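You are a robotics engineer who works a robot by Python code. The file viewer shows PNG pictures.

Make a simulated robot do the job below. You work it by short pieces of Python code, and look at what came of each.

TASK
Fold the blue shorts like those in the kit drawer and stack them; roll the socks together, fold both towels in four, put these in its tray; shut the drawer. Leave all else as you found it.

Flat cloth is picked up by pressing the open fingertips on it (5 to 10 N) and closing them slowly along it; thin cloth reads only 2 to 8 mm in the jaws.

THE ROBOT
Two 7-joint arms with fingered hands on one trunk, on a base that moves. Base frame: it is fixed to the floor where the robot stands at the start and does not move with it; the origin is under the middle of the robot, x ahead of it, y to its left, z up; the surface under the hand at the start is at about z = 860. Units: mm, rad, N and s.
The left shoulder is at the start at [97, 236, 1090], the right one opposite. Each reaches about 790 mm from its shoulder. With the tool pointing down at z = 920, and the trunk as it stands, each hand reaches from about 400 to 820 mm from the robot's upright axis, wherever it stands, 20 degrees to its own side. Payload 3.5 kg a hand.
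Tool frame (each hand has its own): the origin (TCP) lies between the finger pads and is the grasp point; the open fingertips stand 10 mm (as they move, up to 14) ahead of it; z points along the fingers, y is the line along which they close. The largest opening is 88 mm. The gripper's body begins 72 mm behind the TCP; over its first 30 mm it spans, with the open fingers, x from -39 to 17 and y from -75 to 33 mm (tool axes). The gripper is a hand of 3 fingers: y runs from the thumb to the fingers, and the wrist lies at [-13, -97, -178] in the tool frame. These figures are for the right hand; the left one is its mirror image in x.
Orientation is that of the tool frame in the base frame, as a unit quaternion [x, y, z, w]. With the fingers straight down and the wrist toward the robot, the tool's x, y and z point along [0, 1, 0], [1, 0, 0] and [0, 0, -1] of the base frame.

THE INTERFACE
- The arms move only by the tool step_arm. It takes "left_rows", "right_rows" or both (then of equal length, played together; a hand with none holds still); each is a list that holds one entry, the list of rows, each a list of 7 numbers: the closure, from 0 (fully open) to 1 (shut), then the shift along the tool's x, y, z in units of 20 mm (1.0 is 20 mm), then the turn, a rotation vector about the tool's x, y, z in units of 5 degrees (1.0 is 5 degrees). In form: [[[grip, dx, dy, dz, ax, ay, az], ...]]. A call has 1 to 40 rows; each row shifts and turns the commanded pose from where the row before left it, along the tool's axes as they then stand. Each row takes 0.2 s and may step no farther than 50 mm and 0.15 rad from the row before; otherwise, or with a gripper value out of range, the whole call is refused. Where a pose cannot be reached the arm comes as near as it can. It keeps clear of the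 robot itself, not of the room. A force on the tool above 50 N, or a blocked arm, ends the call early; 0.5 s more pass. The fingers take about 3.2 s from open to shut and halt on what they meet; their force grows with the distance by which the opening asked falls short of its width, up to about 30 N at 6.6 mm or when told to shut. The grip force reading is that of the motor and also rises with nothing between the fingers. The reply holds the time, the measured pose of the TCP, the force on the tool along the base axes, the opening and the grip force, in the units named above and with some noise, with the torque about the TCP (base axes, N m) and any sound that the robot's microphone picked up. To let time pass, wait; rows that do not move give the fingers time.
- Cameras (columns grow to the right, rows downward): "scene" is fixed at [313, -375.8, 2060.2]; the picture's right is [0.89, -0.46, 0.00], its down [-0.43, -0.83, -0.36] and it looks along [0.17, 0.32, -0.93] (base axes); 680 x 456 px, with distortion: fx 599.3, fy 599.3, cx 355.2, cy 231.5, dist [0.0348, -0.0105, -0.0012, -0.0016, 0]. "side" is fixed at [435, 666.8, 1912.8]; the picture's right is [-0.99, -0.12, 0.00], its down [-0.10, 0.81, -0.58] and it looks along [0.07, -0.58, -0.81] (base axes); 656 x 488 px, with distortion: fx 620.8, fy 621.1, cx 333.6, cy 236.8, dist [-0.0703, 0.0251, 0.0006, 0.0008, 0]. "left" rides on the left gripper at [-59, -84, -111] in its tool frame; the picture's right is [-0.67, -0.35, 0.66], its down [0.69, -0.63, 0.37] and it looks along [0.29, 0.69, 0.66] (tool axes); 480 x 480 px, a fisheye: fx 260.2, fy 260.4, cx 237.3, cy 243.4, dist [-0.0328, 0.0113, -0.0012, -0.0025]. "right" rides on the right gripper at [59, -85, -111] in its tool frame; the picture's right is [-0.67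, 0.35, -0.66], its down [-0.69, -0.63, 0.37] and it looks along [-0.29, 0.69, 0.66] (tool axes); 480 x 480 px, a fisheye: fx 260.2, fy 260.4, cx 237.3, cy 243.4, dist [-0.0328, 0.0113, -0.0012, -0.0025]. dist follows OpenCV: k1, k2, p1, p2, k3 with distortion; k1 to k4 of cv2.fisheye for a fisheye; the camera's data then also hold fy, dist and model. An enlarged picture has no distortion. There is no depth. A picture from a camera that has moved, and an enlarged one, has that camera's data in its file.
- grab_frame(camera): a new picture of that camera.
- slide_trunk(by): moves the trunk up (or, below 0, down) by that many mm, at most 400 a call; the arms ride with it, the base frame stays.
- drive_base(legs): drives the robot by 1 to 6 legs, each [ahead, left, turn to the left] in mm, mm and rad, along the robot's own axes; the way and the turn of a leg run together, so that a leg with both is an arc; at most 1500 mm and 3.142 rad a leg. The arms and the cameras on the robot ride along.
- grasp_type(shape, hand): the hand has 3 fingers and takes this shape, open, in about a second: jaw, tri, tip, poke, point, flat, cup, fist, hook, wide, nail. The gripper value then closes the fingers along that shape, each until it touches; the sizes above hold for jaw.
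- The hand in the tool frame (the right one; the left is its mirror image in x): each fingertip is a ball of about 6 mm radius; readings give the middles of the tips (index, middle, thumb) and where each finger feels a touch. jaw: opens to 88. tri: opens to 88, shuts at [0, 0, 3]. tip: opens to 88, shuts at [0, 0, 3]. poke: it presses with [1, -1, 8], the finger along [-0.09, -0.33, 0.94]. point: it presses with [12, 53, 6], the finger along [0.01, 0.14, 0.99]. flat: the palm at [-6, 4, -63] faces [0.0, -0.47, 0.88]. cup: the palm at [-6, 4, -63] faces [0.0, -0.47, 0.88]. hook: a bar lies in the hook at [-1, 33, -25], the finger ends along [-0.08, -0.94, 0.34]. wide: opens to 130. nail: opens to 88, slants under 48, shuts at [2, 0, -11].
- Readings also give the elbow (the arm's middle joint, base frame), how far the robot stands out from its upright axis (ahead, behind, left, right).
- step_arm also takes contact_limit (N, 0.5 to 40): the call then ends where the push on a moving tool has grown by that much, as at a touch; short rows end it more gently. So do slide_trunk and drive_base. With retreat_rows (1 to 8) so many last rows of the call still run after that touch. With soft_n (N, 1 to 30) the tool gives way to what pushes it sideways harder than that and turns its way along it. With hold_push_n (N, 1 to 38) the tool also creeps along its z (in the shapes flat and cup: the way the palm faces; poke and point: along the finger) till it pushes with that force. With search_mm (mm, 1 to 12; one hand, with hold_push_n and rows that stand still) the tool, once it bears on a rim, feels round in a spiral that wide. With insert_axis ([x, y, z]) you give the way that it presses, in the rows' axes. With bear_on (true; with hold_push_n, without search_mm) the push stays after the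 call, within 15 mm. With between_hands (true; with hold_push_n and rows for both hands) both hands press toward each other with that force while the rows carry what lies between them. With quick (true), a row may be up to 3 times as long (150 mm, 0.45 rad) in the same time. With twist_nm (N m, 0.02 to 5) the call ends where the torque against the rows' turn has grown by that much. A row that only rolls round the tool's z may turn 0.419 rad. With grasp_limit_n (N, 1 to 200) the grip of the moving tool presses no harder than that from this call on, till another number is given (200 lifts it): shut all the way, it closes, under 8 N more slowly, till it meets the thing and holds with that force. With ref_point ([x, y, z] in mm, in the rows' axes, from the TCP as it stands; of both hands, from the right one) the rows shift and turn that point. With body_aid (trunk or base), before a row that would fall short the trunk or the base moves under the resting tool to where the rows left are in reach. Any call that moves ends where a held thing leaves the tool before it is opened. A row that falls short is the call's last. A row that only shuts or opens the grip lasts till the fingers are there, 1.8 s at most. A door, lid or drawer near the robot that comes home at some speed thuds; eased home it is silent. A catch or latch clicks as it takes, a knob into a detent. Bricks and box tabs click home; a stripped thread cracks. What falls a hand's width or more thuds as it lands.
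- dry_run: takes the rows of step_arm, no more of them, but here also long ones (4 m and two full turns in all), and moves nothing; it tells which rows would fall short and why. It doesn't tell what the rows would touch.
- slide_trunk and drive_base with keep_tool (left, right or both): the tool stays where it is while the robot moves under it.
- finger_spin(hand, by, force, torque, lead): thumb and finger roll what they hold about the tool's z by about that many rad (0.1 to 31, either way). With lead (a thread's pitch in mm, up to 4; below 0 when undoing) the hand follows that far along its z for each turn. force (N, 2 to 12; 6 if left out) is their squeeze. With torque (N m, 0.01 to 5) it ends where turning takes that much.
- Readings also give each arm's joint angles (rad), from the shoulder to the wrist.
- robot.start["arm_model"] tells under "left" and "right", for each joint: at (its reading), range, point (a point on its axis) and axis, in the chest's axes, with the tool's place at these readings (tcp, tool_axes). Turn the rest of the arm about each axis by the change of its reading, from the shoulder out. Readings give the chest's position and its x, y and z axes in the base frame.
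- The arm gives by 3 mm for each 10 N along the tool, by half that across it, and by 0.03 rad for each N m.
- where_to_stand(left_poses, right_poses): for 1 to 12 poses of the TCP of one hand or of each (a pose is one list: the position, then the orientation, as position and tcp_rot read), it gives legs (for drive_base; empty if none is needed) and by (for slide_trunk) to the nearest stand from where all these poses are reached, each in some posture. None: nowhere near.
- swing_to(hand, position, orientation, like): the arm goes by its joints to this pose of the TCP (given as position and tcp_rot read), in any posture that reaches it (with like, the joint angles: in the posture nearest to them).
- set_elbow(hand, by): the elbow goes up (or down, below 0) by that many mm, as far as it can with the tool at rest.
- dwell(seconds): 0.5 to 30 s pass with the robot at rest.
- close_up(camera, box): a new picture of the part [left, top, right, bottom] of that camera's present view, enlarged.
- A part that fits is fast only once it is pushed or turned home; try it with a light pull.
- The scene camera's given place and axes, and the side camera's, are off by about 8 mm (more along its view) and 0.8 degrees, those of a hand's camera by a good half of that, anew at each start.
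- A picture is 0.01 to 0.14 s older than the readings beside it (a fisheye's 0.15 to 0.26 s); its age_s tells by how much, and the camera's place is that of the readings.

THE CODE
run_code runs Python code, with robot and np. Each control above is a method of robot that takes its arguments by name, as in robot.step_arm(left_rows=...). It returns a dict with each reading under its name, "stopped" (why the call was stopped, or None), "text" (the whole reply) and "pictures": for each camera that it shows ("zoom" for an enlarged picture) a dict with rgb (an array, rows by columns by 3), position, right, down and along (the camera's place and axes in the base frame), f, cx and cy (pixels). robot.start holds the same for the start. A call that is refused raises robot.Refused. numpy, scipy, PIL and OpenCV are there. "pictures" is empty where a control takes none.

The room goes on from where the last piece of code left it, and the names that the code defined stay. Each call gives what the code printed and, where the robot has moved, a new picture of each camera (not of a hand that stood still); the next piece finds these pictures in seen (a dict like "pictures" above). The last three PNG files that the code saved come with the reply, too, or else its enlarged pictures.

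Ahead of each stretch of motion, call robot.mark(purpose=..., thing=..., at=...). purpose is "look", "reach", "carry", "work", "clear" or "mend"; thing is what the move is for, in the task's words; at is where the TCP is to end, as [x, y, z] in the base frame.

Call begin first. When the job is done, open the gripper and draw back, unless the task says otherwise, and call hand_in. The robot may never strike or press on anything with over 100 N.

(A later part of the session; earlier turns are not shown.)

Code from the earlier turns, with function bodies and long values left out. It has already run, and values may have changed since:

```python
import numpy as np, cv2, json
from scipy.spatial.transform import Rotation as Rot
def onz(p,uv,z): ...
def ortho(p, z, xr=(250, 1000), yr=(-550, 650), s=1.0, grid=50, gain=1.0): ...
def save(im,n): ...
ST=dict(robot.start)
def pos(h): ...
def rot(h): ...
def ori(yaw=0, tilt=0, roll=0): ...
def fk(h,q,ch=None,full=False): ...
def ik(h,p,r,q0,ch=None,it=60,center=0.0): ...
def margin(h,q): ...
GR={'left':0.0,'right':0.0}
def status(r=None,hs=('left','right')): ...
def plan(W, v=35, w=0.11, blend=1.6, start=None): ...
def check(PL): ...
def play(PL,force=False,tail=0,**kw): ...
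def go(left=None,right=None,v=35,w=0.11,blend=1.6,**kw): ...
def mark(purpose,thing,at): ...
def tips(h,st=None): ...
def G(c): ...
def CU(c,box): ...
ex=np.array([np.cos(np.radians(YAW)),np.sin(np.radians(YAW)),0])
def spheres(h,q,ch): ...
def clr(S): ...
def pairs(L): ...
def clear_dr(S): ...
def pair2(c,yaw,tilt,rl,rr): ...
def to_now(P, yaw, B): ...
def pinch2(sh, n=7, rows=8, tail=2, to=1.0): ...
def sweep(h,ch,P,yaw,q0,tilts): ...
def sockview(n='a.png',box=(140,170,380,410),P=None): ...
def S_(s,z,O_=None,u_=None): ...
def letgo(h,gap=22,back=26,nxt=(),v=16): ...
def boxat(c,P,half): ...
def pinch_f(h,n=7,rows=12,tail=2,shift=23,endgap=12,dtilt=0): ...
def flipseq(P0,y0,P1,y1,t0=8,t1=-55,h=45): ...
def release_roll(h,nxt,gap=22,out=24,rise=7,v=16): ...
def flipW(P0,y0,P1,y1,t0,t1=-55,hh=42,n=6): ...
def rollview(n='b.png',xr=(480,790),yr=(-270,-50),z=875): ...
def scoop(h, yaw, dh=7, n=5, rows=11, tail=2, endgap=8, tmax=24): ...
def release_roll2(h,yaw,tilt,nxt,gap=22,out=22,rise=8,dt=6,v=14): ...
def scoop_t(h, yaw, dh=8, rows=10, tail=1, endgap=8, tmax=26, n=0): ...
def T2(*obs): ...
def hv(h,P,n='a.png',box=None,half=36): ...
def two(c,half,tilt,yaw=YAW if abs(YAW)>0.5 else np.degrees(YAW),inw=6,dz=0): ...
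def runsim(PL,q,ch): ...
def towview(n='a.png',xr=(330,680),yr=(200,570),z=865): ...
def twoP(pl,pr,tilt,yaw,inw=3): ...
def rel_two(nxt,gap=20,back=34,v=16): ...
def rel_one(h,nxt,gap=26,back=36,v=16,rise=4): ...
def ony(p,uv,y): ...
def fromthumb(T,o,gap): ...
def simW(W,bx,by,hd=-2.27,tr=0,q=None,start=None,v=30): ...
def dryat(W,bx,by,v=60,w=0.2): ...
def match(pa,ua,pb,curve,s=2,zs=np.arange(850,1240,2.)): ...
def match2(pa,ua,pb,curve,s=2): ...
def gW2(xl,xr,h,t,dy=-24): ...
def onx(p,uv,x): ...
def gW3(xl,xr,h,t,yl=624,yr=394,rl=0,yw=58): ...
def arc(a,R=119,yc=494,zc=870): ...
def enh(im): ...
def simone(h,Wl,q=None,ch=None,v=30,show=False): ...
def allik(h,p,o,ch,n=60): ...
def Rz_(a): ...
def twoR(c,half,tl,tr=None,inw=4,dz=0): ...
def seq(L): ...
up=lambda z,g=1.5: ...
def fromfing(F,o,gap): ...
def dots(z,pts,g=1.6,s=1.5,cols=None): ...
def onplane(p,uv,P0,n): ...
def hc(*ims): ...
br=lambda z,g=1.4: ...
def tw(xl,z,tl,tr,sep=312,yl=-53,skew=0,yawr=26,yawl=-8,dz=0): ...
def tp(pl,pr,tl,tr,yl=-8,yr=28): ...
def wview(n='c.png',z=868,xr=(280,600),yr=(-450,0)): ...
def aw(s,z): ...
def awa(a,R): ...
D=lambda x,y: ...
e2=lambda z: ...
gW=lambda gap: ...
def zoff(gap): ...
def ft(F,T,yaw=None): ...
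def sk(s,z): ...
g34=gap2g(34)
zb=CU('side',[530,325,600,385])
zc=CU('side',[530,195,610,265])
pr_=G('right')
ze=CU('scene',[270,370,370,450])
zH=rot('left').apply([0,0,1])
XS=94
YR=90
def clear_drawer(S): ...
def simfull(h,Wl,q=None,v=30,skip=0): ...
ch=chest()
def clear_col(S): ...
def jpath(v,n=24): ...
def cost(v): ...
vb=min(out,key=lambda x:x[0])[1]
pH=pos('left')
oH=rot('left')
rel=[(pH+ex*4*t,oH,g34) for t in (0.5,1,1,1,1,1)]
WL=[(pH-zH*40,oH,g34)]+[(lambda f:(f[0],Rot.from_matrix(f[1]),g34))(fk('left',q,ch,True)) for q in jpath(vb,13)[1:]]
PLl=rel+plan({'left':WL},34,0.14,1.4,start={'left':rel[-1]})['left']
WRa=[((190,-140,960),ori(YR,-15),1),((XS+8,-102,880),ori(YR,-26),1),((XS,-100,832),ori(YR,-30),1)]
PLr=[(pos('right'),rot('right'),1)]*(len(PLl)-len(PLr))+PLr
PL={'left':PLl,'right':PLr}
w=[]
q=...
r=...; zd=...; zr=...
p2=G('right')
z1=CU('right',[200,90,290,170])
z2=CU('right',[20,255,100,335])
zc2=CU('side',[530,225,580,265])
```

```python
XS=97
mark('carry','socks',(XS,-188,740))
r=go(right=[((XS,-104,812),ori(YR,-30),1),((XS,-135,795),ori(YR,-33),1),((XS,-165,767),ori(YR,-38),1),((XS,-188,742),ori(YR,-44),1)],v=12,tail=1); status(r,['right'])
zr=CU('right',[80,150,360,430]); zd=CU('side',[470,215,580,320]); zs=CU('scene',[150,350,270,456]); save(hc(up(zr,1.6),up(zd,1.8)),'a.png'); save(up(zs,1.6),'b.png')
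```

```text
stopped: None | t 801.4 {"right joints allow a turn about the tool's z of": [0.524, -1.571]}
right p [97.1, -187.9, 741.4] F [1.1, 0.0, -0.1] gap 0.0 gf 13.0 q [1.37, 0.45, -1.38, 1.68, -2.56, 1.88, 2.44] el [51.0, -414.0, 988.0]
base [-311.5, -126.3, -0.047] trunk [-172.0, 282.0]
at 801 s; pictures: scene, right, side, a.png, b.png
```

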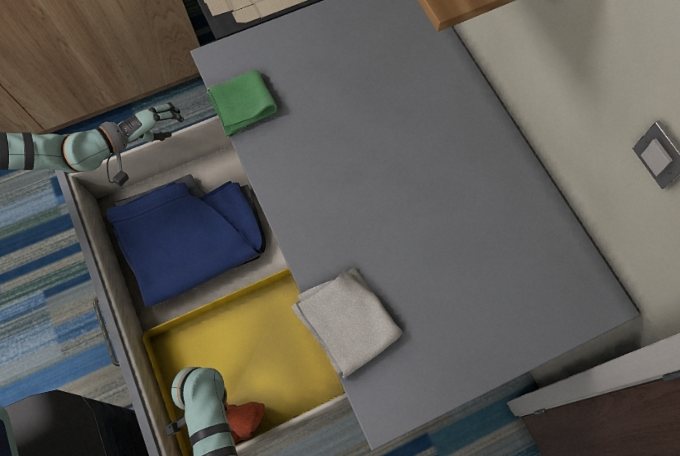

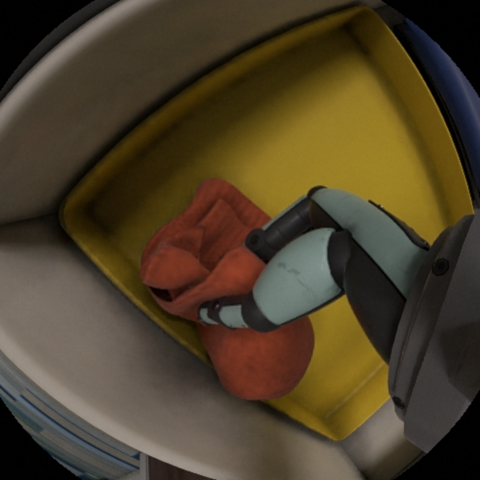

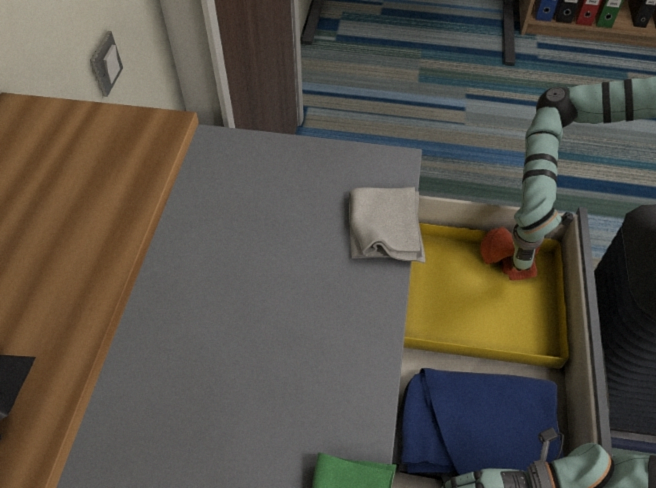

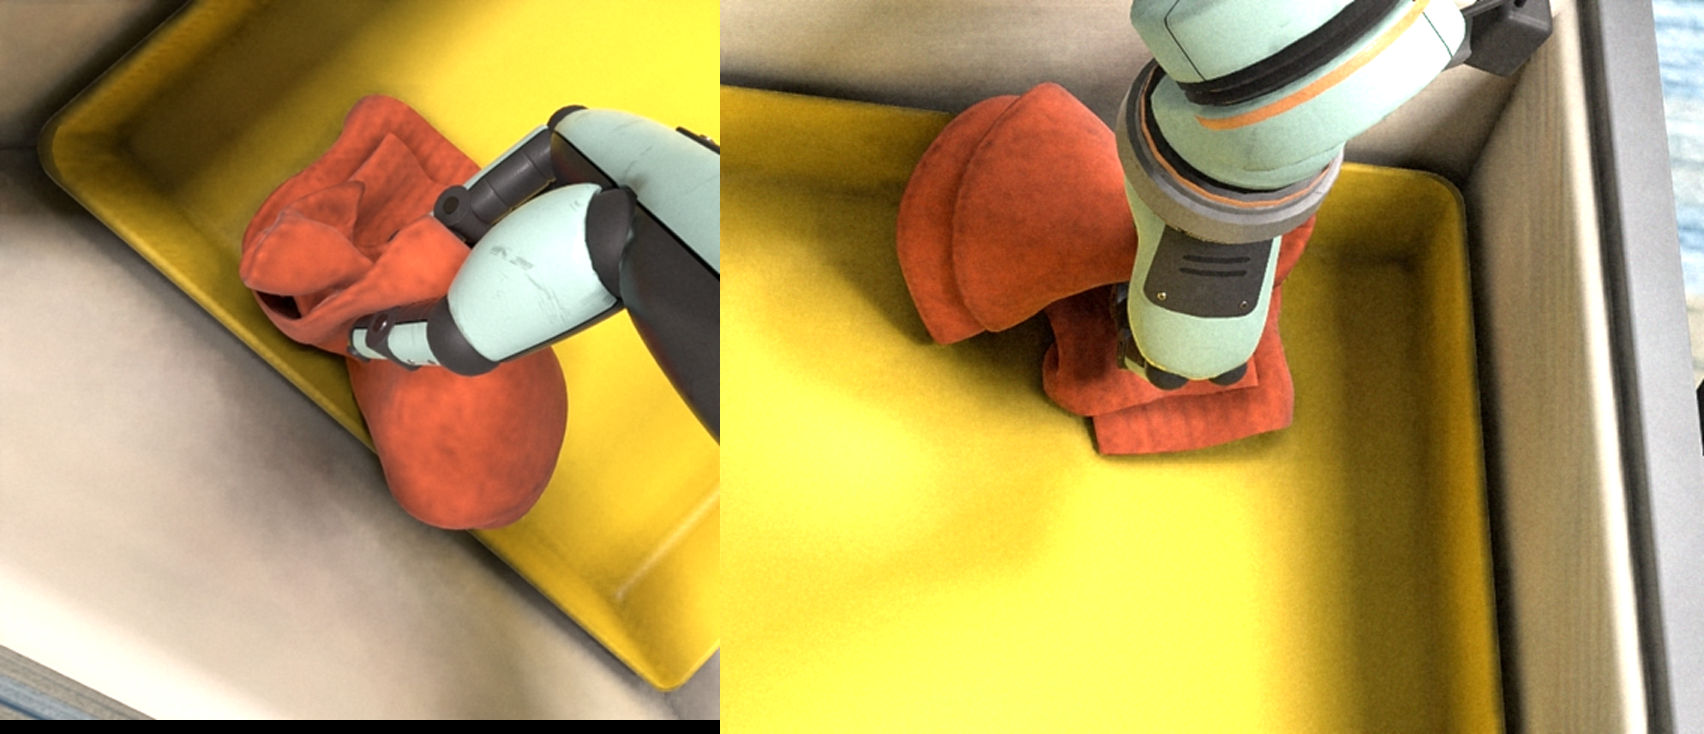

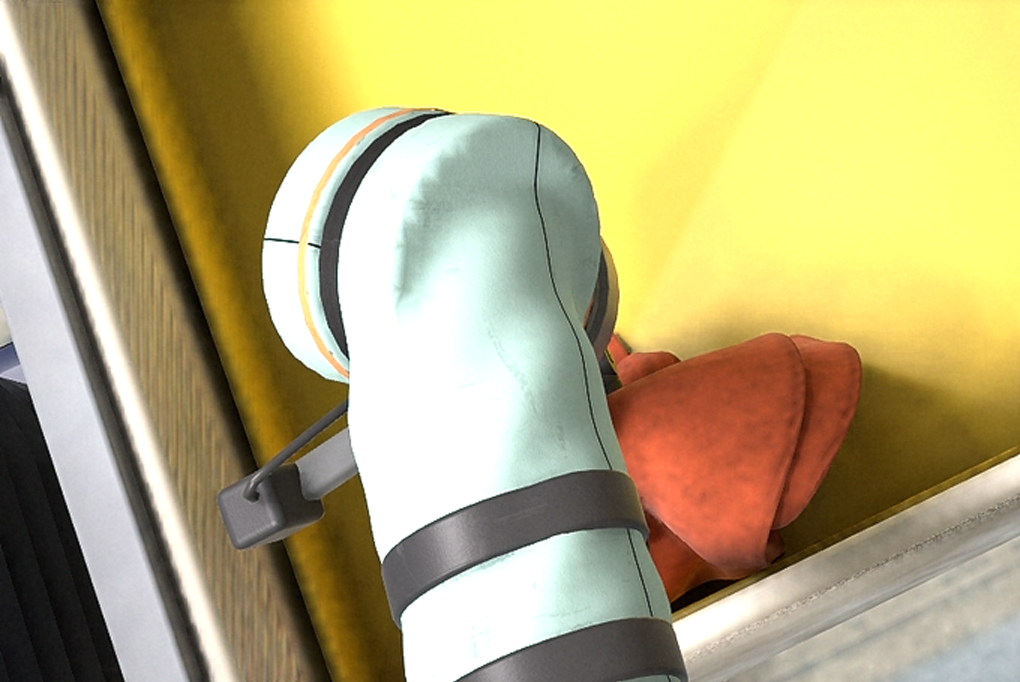

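```python
print('cuff near',T2((zr,(368,96),1.5),(zd,(572,426),1.5)),'cuff far',T2((zs,(618,336),1.5),(zd,(380,453),1.5)),onz(zd,np.array((380,453))/1.5,695).round())
print('2nd cuff',T2((zr,(392,131),1.5),(zd,(536,386),1.5)))
print('heel front',T2((zs,(858,345),1.5),(zd,(221,344),1.5)),T2((zs,(790,336),1.5),(zd,(273,331),1.5)),'heel top',T2((zs,(750,572),1.5),(zd,(325,83),1.5)))
print(tips('right').round(1))
```

```text
cuff near (array([  48.6, -148.5,  705.5]), [0.6, 0.6]) cuff far (array([ 109.2, -138.1,  693.3]), [0.0, 0.0]) [ 110. -137.  695.]
2nd cuff (array([  63.1, -152.9,  720. ]), [0.3, 0.3])
heel front (array([ 170.7, -177.1,  692.8]), [9.7, 9.7]) (array([ 156.2, -167.7,  716.7]), [7.4, 7.4]) heel top (array([ 133.6, -237. ,  764.8]), [5.4, 5.4])
[[  88.9 -191.   741.3]
 [ 105.3 -186.8  736.9]
 [  96.5 -204.7  751.9]]
at 801 s; pictures: none, as the robot has not moved
```

```python
mark('work','socks',(XS,-170,721))
r=go(right=[((XS-1,-182,729),ori(YR,-55),1),((XS-2,-170,721),ori(YR,-64),1)],v=7,w=0.09,tail=1,contact_limit=8); status(r,['right']); print(tips('right').round(1),r.get('right_touch'))
zr=CU('right',[80,150,360,430]); zd=CU('side',[470,215,580,320]); zs=CU('scene',[150,350,270,456]); save(hc(up(zr,1.6),up(zd,1.8)),'a.png'); save(up(zs,1.6),'b.png')
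```

```text
stopped: None | t 803.6 {"right joints allow a turn about the tool's z of": [0.524, -0.873]}
right p [94.9, -169.5, 722.0] F [2.3, -0.6, -0.1] gap 0.0 gf 12.9 q [1.52, 0.15, -1.63, 1.31, -2.52, 2.05, 2.38] el [55.0, -313.0, 1001.0]
base [-311.5, -126.3, -0.047] trunk [-172.0, 282.0]
[[  90.1 -172.4  719.6]
 [ 105.4 -171.5  716.6]
 [  95.5 -180.8  737.3]] None
at 804 s; pictures: scene, right, side, a.png, b.png
```

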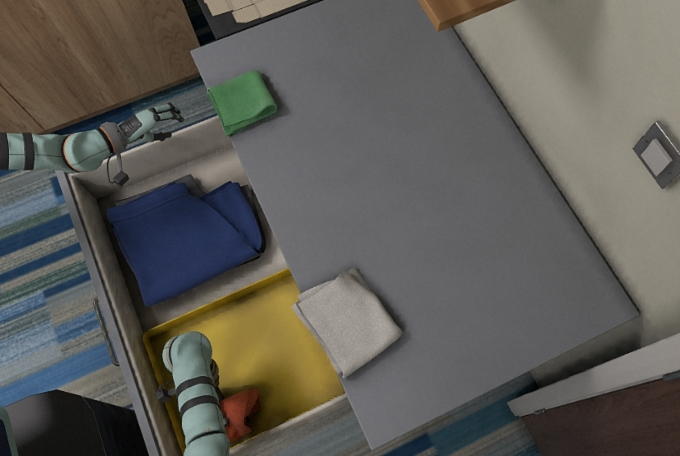

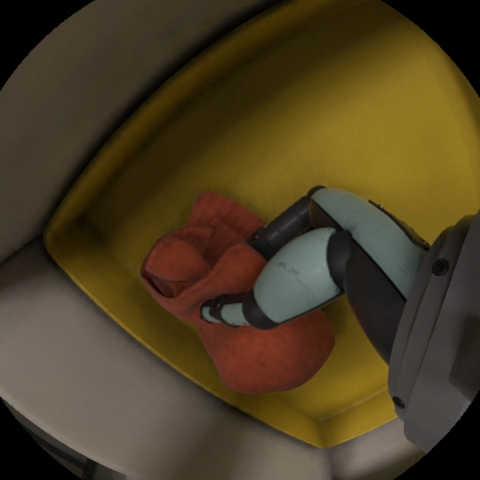

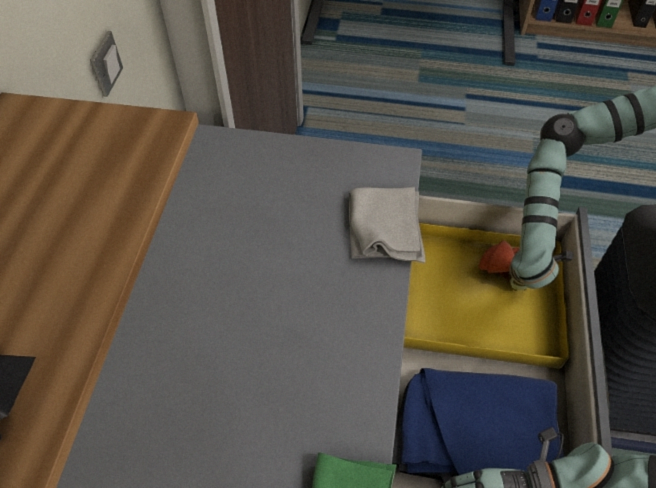

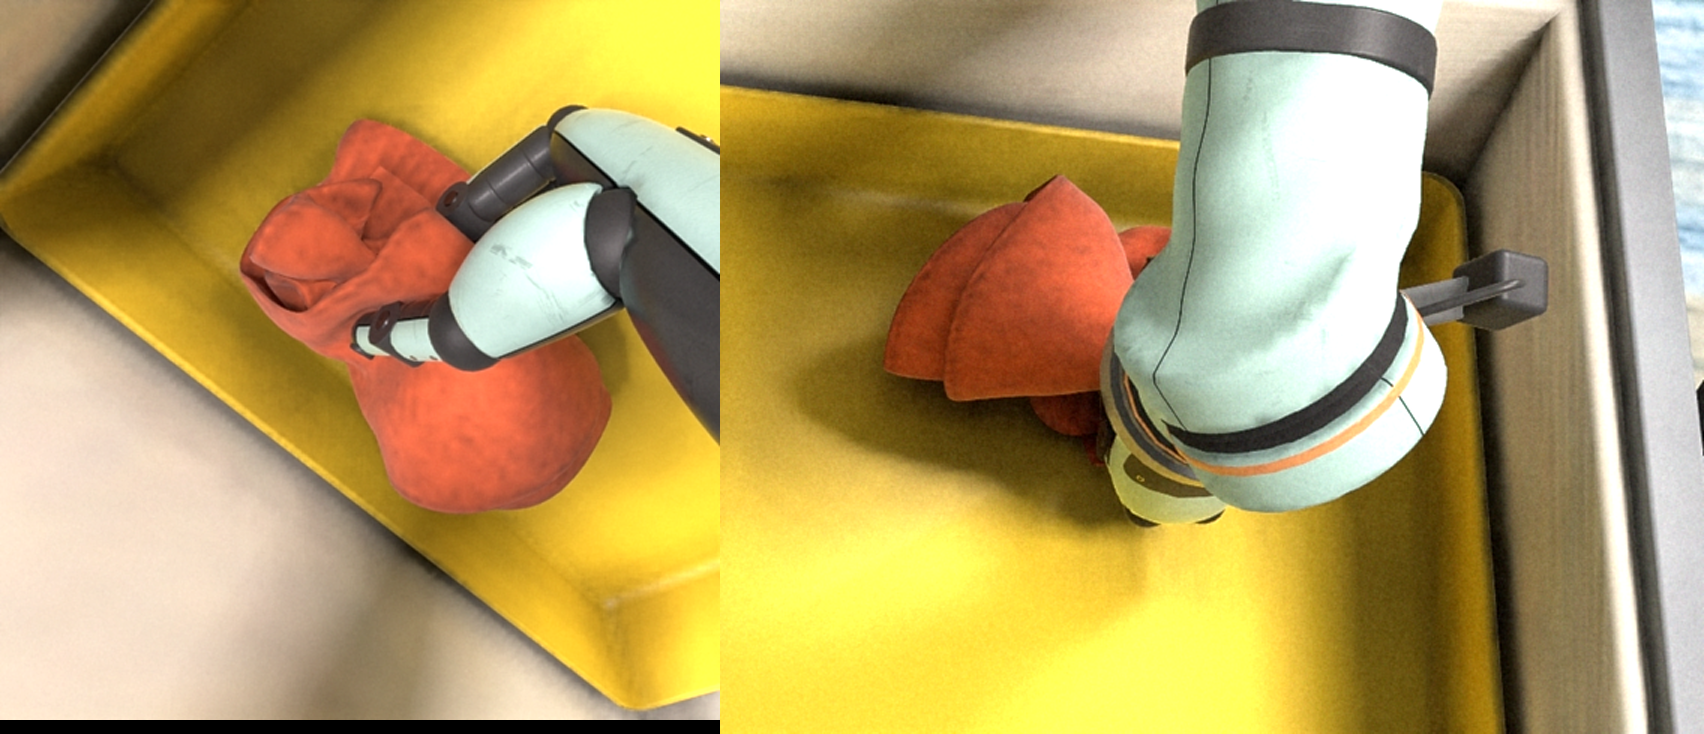

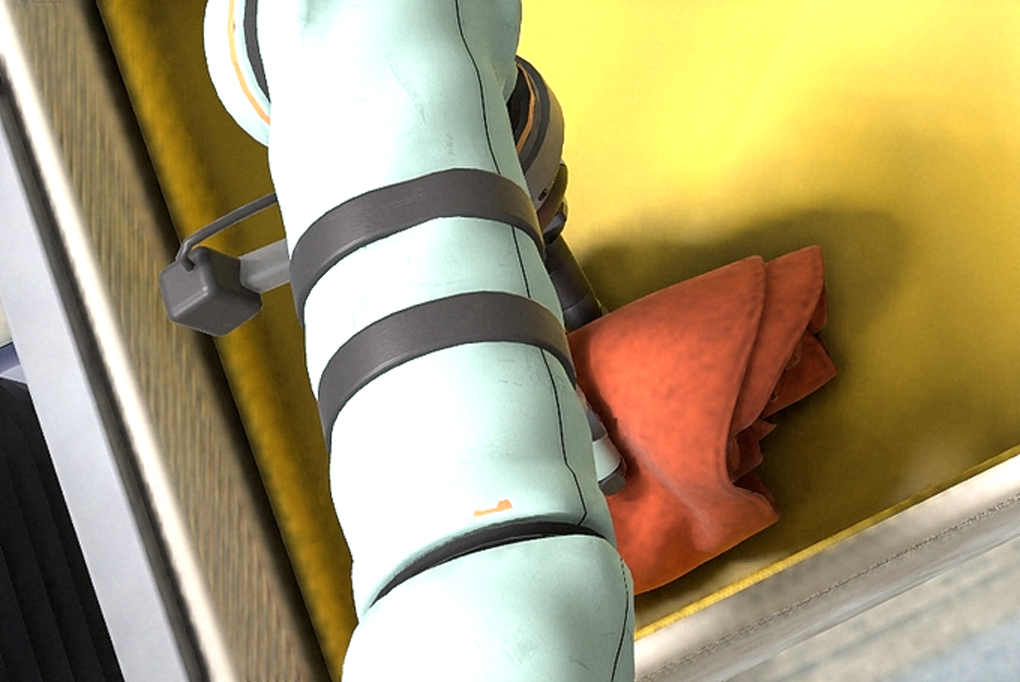

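```python
from PIL import Image
a=CU('side',[470,215,580,320]); b=CU('scene',[150,350,270,456]); c=CU('right',[80,150,360,430])
Image.fromarray(a['rgb']).save('a.png');Image.fromarray(b['rgb']).save('b.png');Image.fromarray(c['rgb']).save('c.png')
print(tips('right'))
print(ST.keys())
```

```text
[[  90.10937789 -172.36136574  719.61829349]
 [ 105.40901086 -171.50848173  716.57628431]
 [  95.52147549 -180.79661027  737.30687312]]
dict_keys(['stopped', 'text', 'time', 'left_position', 'left_tcp_rot', 'left_ft_force', 'left_torque', 'left_finger_gap', 'left_grasp_force', 'left_shape', 'left_fingertips', 'left_joint angles', 'left_elbow', 'right_position', 'right_tcp_rot', 'right_ft_force', 'right_torque', 'right_finger_gap', 'right_grasp_force', 'right_shape', 'right_fingertips', 'right_joint angles', 'right_elbow', 'trunk travel left (down, up)', 'robot x, y, heading', 'stands out', 'chest position', 'chest axes', 'pictures', 'arm_model', "left joints allow a turn about the tool's z of", 'left_mean force', 'left_touch', 'right_mean force', 'heard', 'stopped in row 5 (left hand)', "right joints allow a turn about the tool's z of", 'stopped in row 12 (right hand)', 'right_touch', 'stopped in row 13 (right hand)', 'cut short', 'stopped in row 9 (left hand)', 'stopped in row 4 (left hand)', 'stopped in row 10 (left hand)'])
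at 804 s; pictures: a.png, b.png, c.png
```

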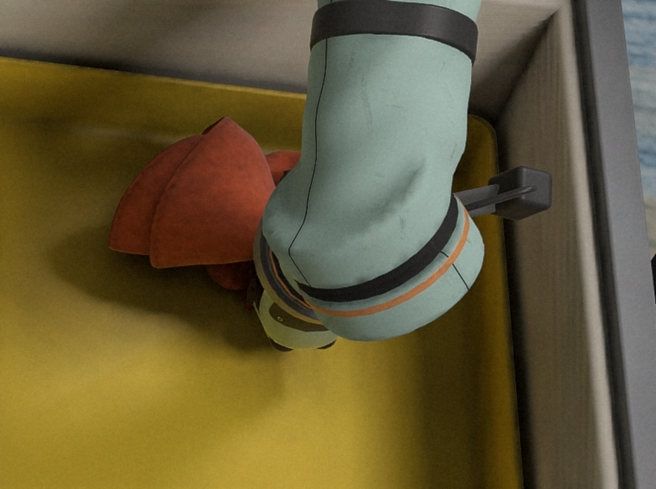

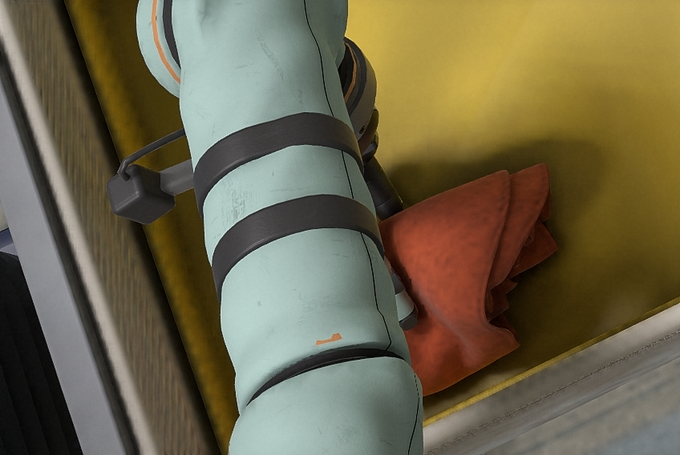

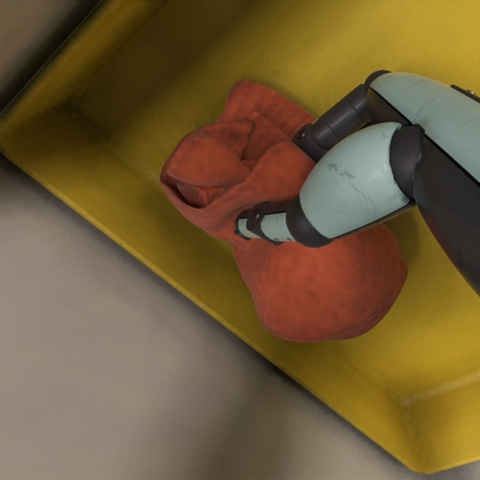

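```python
print(ST['right_finger_gap'],ST['right_grasp_force'],GR)
tp=tips('right');F0=tp[:2].mean(0);T0=tp[2]
F1=np.array([97.5,-112,714.]);T1=np.array([96.5,-177,733.])
N=10;PL=[]
for i in range(1,N+1):
    t=i/N; s=t**1.25
    F=F0+(F1-F0)*s; F[2]=F0[2]+(F1[2]-F0[2])*min(1,2*t); T=T0+(T1-T0)*t
    p,o,g=ft(F,T,90); PL.append((p,o,g)); d=F-T
    print(p.round(),round(np.degrees(np.arcsin(d[2]/np.linalg.norm(d)))),round(g,2))
print(check({'right':PL}))
print(simfull('right',PL[::3]))
```

```text
0.0 12.9 {'left': 0.6136363636363636, 'right': 1.0}
[  96. -172.  729.] -58 0.92
[  96. -170.  728.] -51 0.89
[  96. -167.  728.] -44 0.87
[  96. -164.  728.] -38 0.83
[  96. -161.  727.] -33 0.8
[  96. -158.  727.] -28 0.76
[  96. -155.  727.] -24 0.72
[  96. -151.  727.] -21 0.67
[  96. -147.  727.] -19 0.62
[  96. -144.  726.] -16 0.57
['every row is in reach']
(array([ 1.11,  0.53, -1.14,  1.76, -2.46,  1.48,  2.43]), {'marg': 0.33, 'err': 0.2, 'drawer': 27, 'env': 185, 'jump': 0.06, 'n': 12})
at 804 s; pictures: scene, side
```

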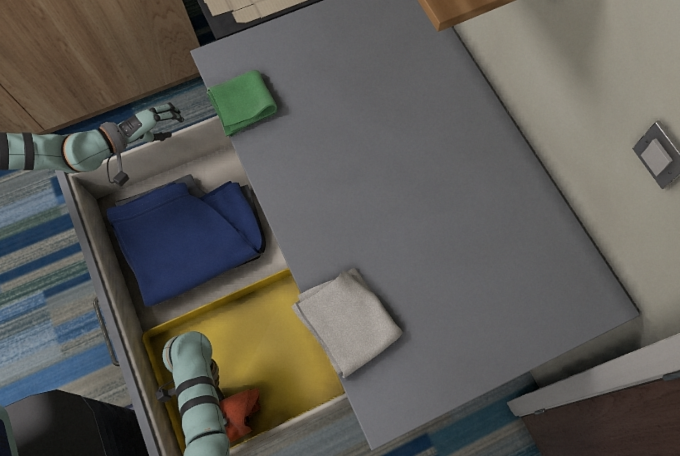

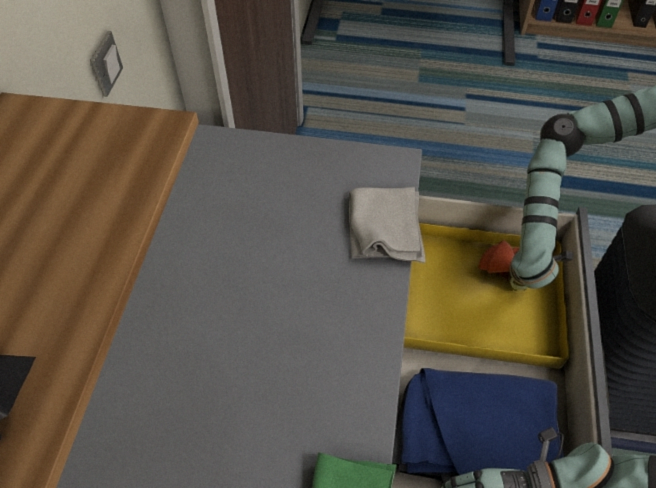

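```python
mark('clear','socks',PL[-1][0])
r=play({'right':PL})
status(r,('right',)); print(tips('right').round())
a=CU('side',[470,215,580,320]); b=CU('scene',[150,350,270,456]); c=CU('right',[80,150,360,430])
Image.fromarray(a['rgb']).save('a.png');Image.fromarray(b['rgb']).save('b.png');Image.fromarray(c['rgb']).save('c.png')
```

```text
stopped: None | t 806.4 {"right joints allow a turn about the tool's z of": [0.349, -2.443]}
right p [95.5, -144.7, 726.1] F [1.4, -1.2, -0.6] gap 54.4 gf 0.1 q [1.11, 0.54, -1.14, 1.78, -2.46, 1.49, 2.45] el [11.0, -459.0, 933.0]
base [-311.5, -126.3, -0.047] trunk [-172.0, 282.0]
[[  90. -114.  713.]
 [ 104. -113.  712.]
 [  95. -178.  734.]]
at 806 s; pictures: scene, right, side, a.png, b.png, c.png
```

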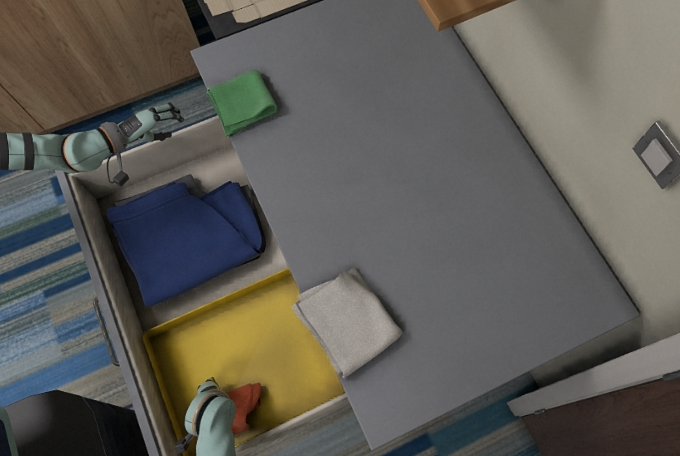

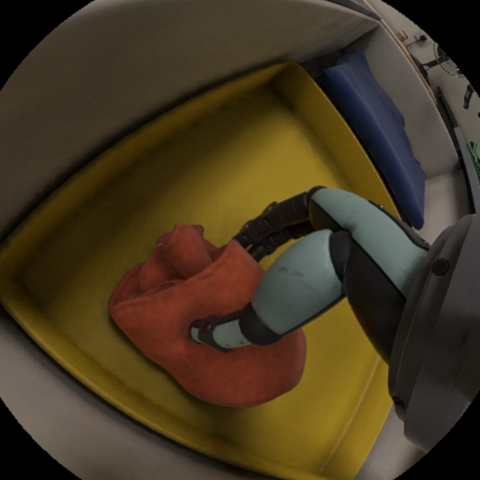

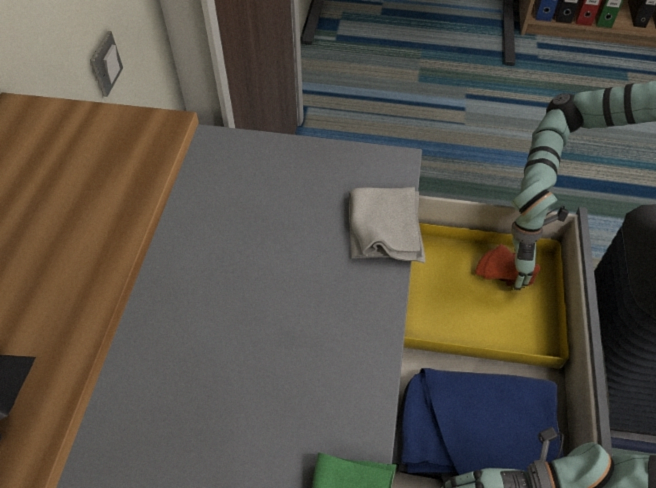

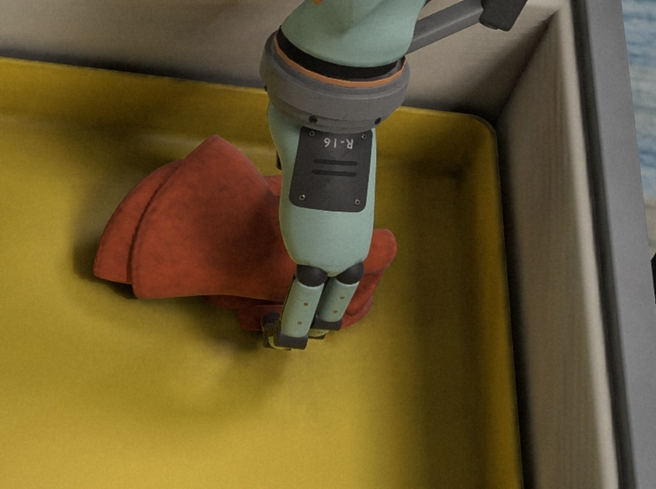

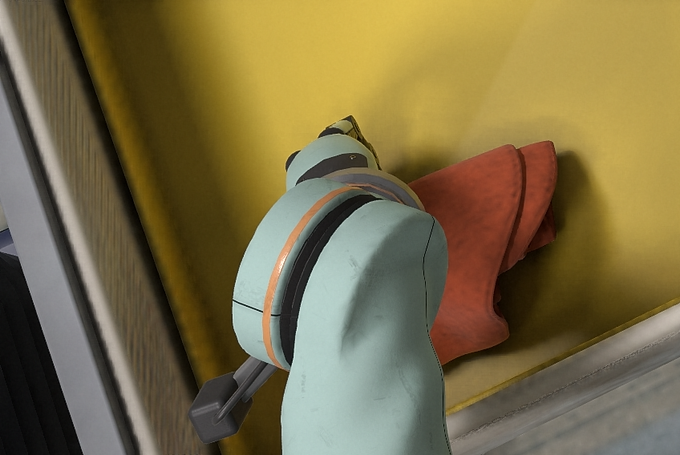

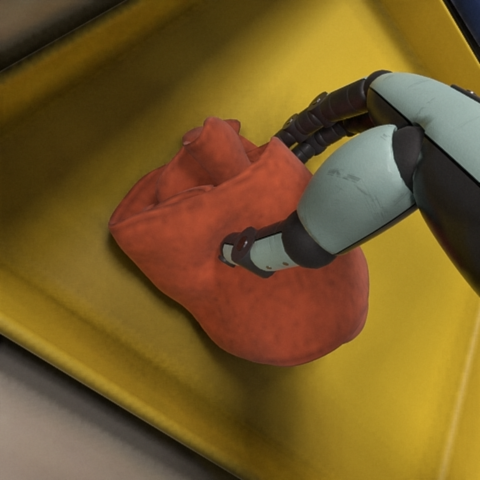

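```python
c=CU('right',[90,200,320,420]); a=CU('side',[470,235,550,300])
Image.fromarray(c['rgb']).resize((960,int(960*c['rgb'].shape[0]/c['rgb'].shape[1])),Image.LANCZOS).save('c.png')
Image.fromarray(np.clip(a['rgb']*1.5,0,255).astype(np.uint8)).save('a.png')
print(ST.get('right_touch'))
print(robot.start['arm_model']['right'])
```

```text
[None, None, [4.5, -31.9, 10.1]]
{'at': [2.05809, 1.07163, -1.31895, 1.90328, -2.30349, 1.7565, -2.36789], 'range': [[-1.15192, 2.96706], [-0.40143, 2.56563], [-2.56563, 2.56563], [0.03491, 2.51327], [-2.86234, 2.86234], [-2.86234, 2.86234], [-3.00197, 3.00197]], 'point': [[35.9, -173.7, 0.5], [53.4, -232.5, 28.4], [110.5, -283.7, 76.2], [257.4, -379.5, 196.5], [301.7, -299.3, 224.9], [349.6, -112.4, 248.2], [391.6, -112.3, 212.7]], 'axis': [[-0.0009, -0.9555, 0.2949], [0.4713, -0.2605, -0.8426], [0.6316, -0.5672, 0.5286], [-0.6099, 0.0575, 0.7904], [0.2464, 0.9617, 0.1201], [-0.0084, 0.6202, -0.7844], [0.7642, 0.001, -0.645]], 'slides': [False, False, False, False, False, False, False], 'tcp': [483.6, -99.5, 96.4], 'tool_axes': [[-0.0005, 1.0, 0.0009], [0.975, 0.0003, 0.2221], [0.2221, 0.001, -0.975]]}
at 807 s; pictures: c.png, a.png
```

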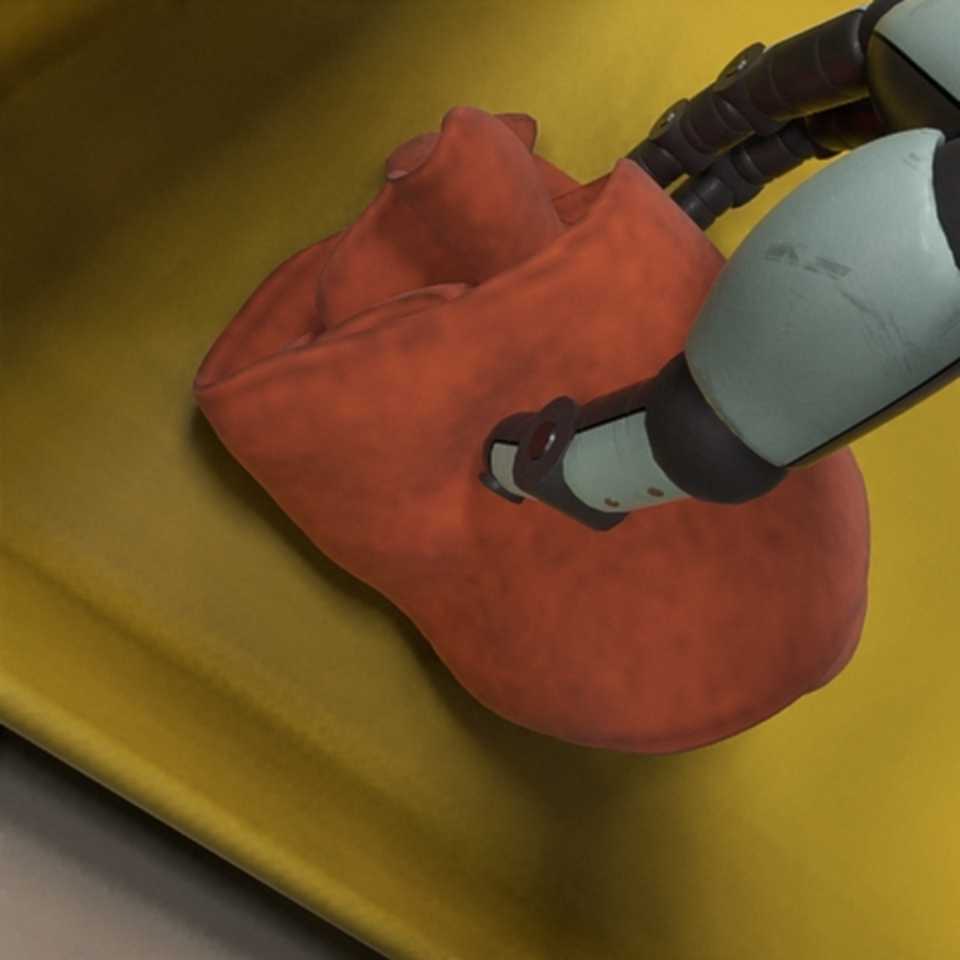

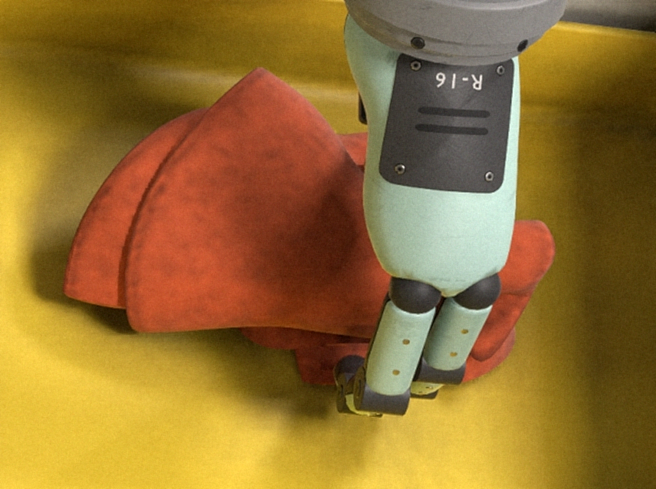

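```python
W=[((96,-138,748),ori(90,-14),0.52),((97,-132,800),ori(90,-5),0.45)]
print(simfull('right',W))
mark('clear','socks',W[-1][0])
r=go(right=W,v=12)
status(r,('right',)); print(tips('right').round())
a=CU('side',[460,225,560,305]); b=CU('scene',[170,350,290,456]); c=CU('right',[40,180,300,440])
Image.fromarray(a['rgb']).save('a.png');Image.fromarray(b['rgb']).save('b.png');Image.fromarray(c['rgb']).resize((900,900),Image.LANCZOS).save('c.png')
```

```text
(array([ 1.1 ,  0.6 , -0.97,  1.9 , -2.33,  1.46,  2.43]), {'marg': 0.41, 'err': 0.1, 'drawer': 39, 'env': 188, 'jump': 0.05, 'n': 5})
stopped: None | t 808.8 {"right joints allow a turn about the tool's z of": [0.524, -6.283]}
right p [96.9, -132.0, 799.7] F [-0.2, -0.3, -0.8] gap 71.7 gf 0.1 q [1.09, 0.6, -0.96, 1.92, -2.34, 1.47, 2.44] el [7.0, -480.0, 942.0]
base [-311.5, -126.3, -0.047] trunk [-172.0, 282.0]
[[  92.  -90.  791.]
 [ 106.  -91.  793.]
 [  97. -175.  802.]]
at 809 s; pictures: scene, right, side, a.png, b.png, c.png
```

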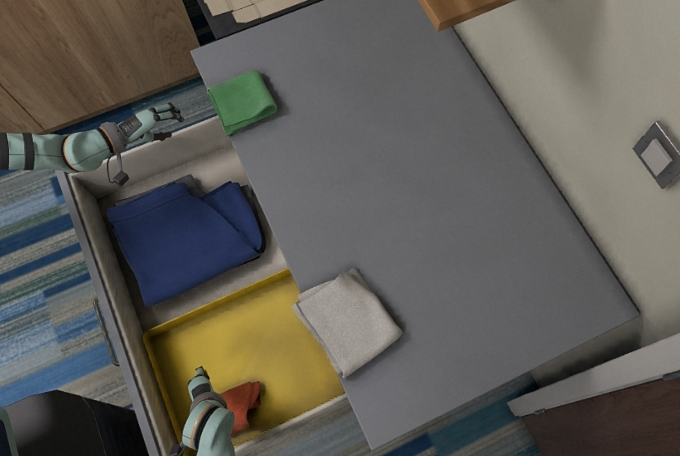

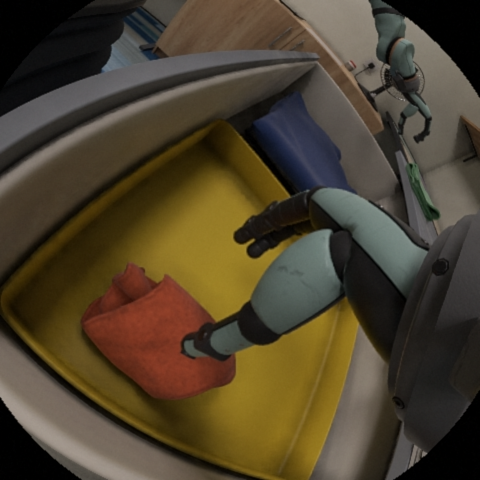

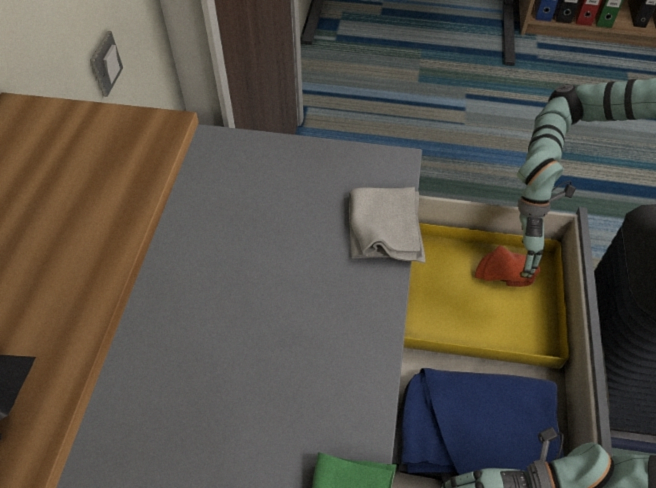

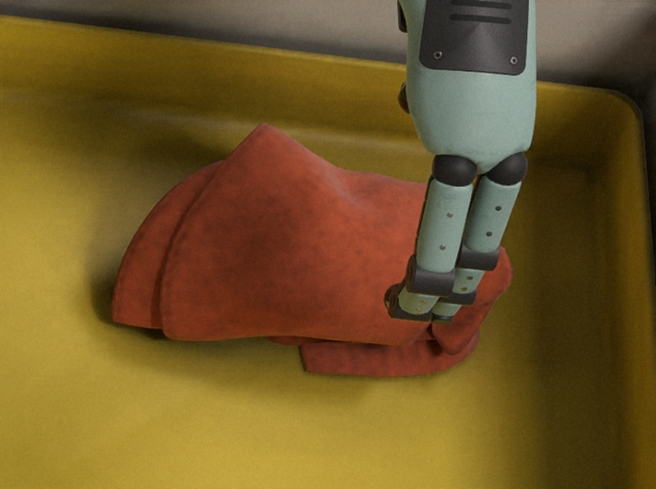

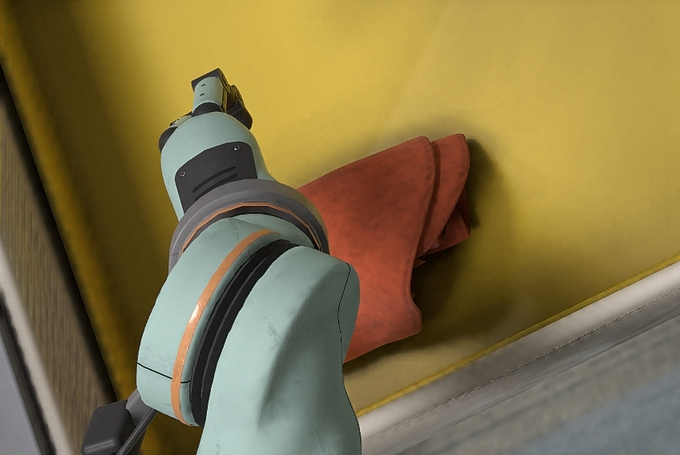

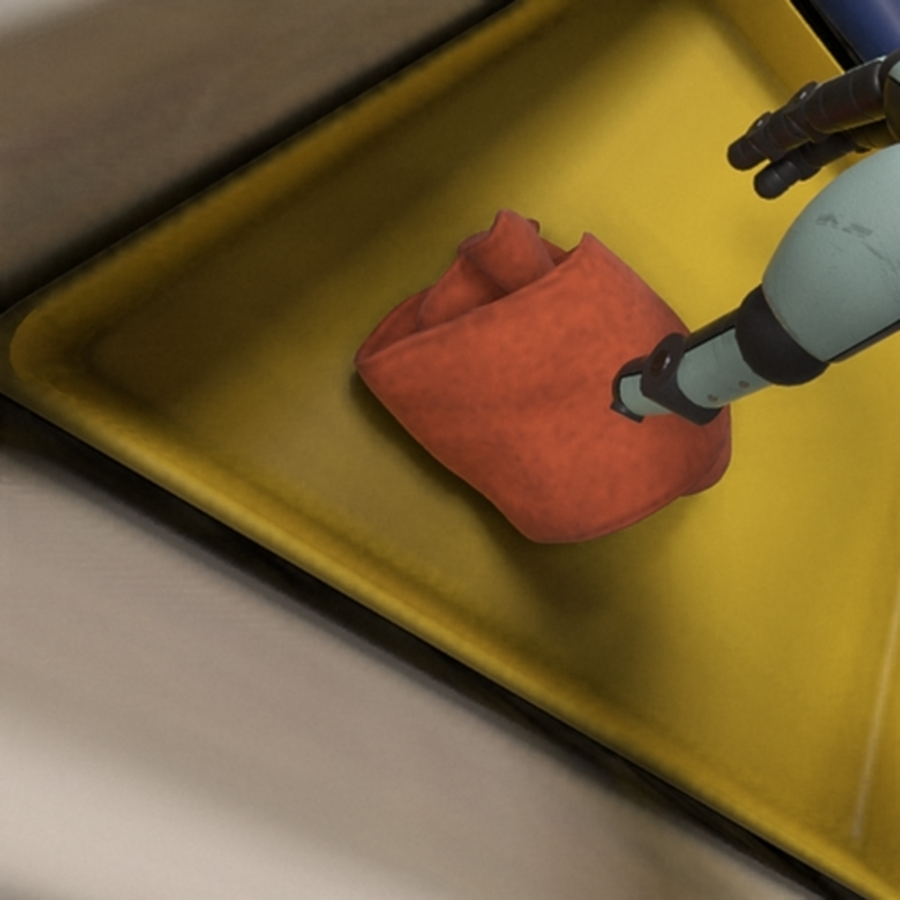

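```python
a=CU('scene',[275,250,425,390]); b=CU('side',[335,175,445,280])
Image.fromarray(ortho(a,868,(300,520),(-260,-20),4,20,1.3) if isinstance(ortho(a,868,(300,520),(-260,-20),4,20,1.3),np.ndarray) else np.array(ortho(a,868,(300,520),(-260,-20),4,20,1.3))).save('a.png')
Image.fromarray(np.array(ortho(b,868,(300,520),(-260,-20),4,20,1.3))).save('b.png')
```

```text
at 809 s; pictures: a.png, b.png
```

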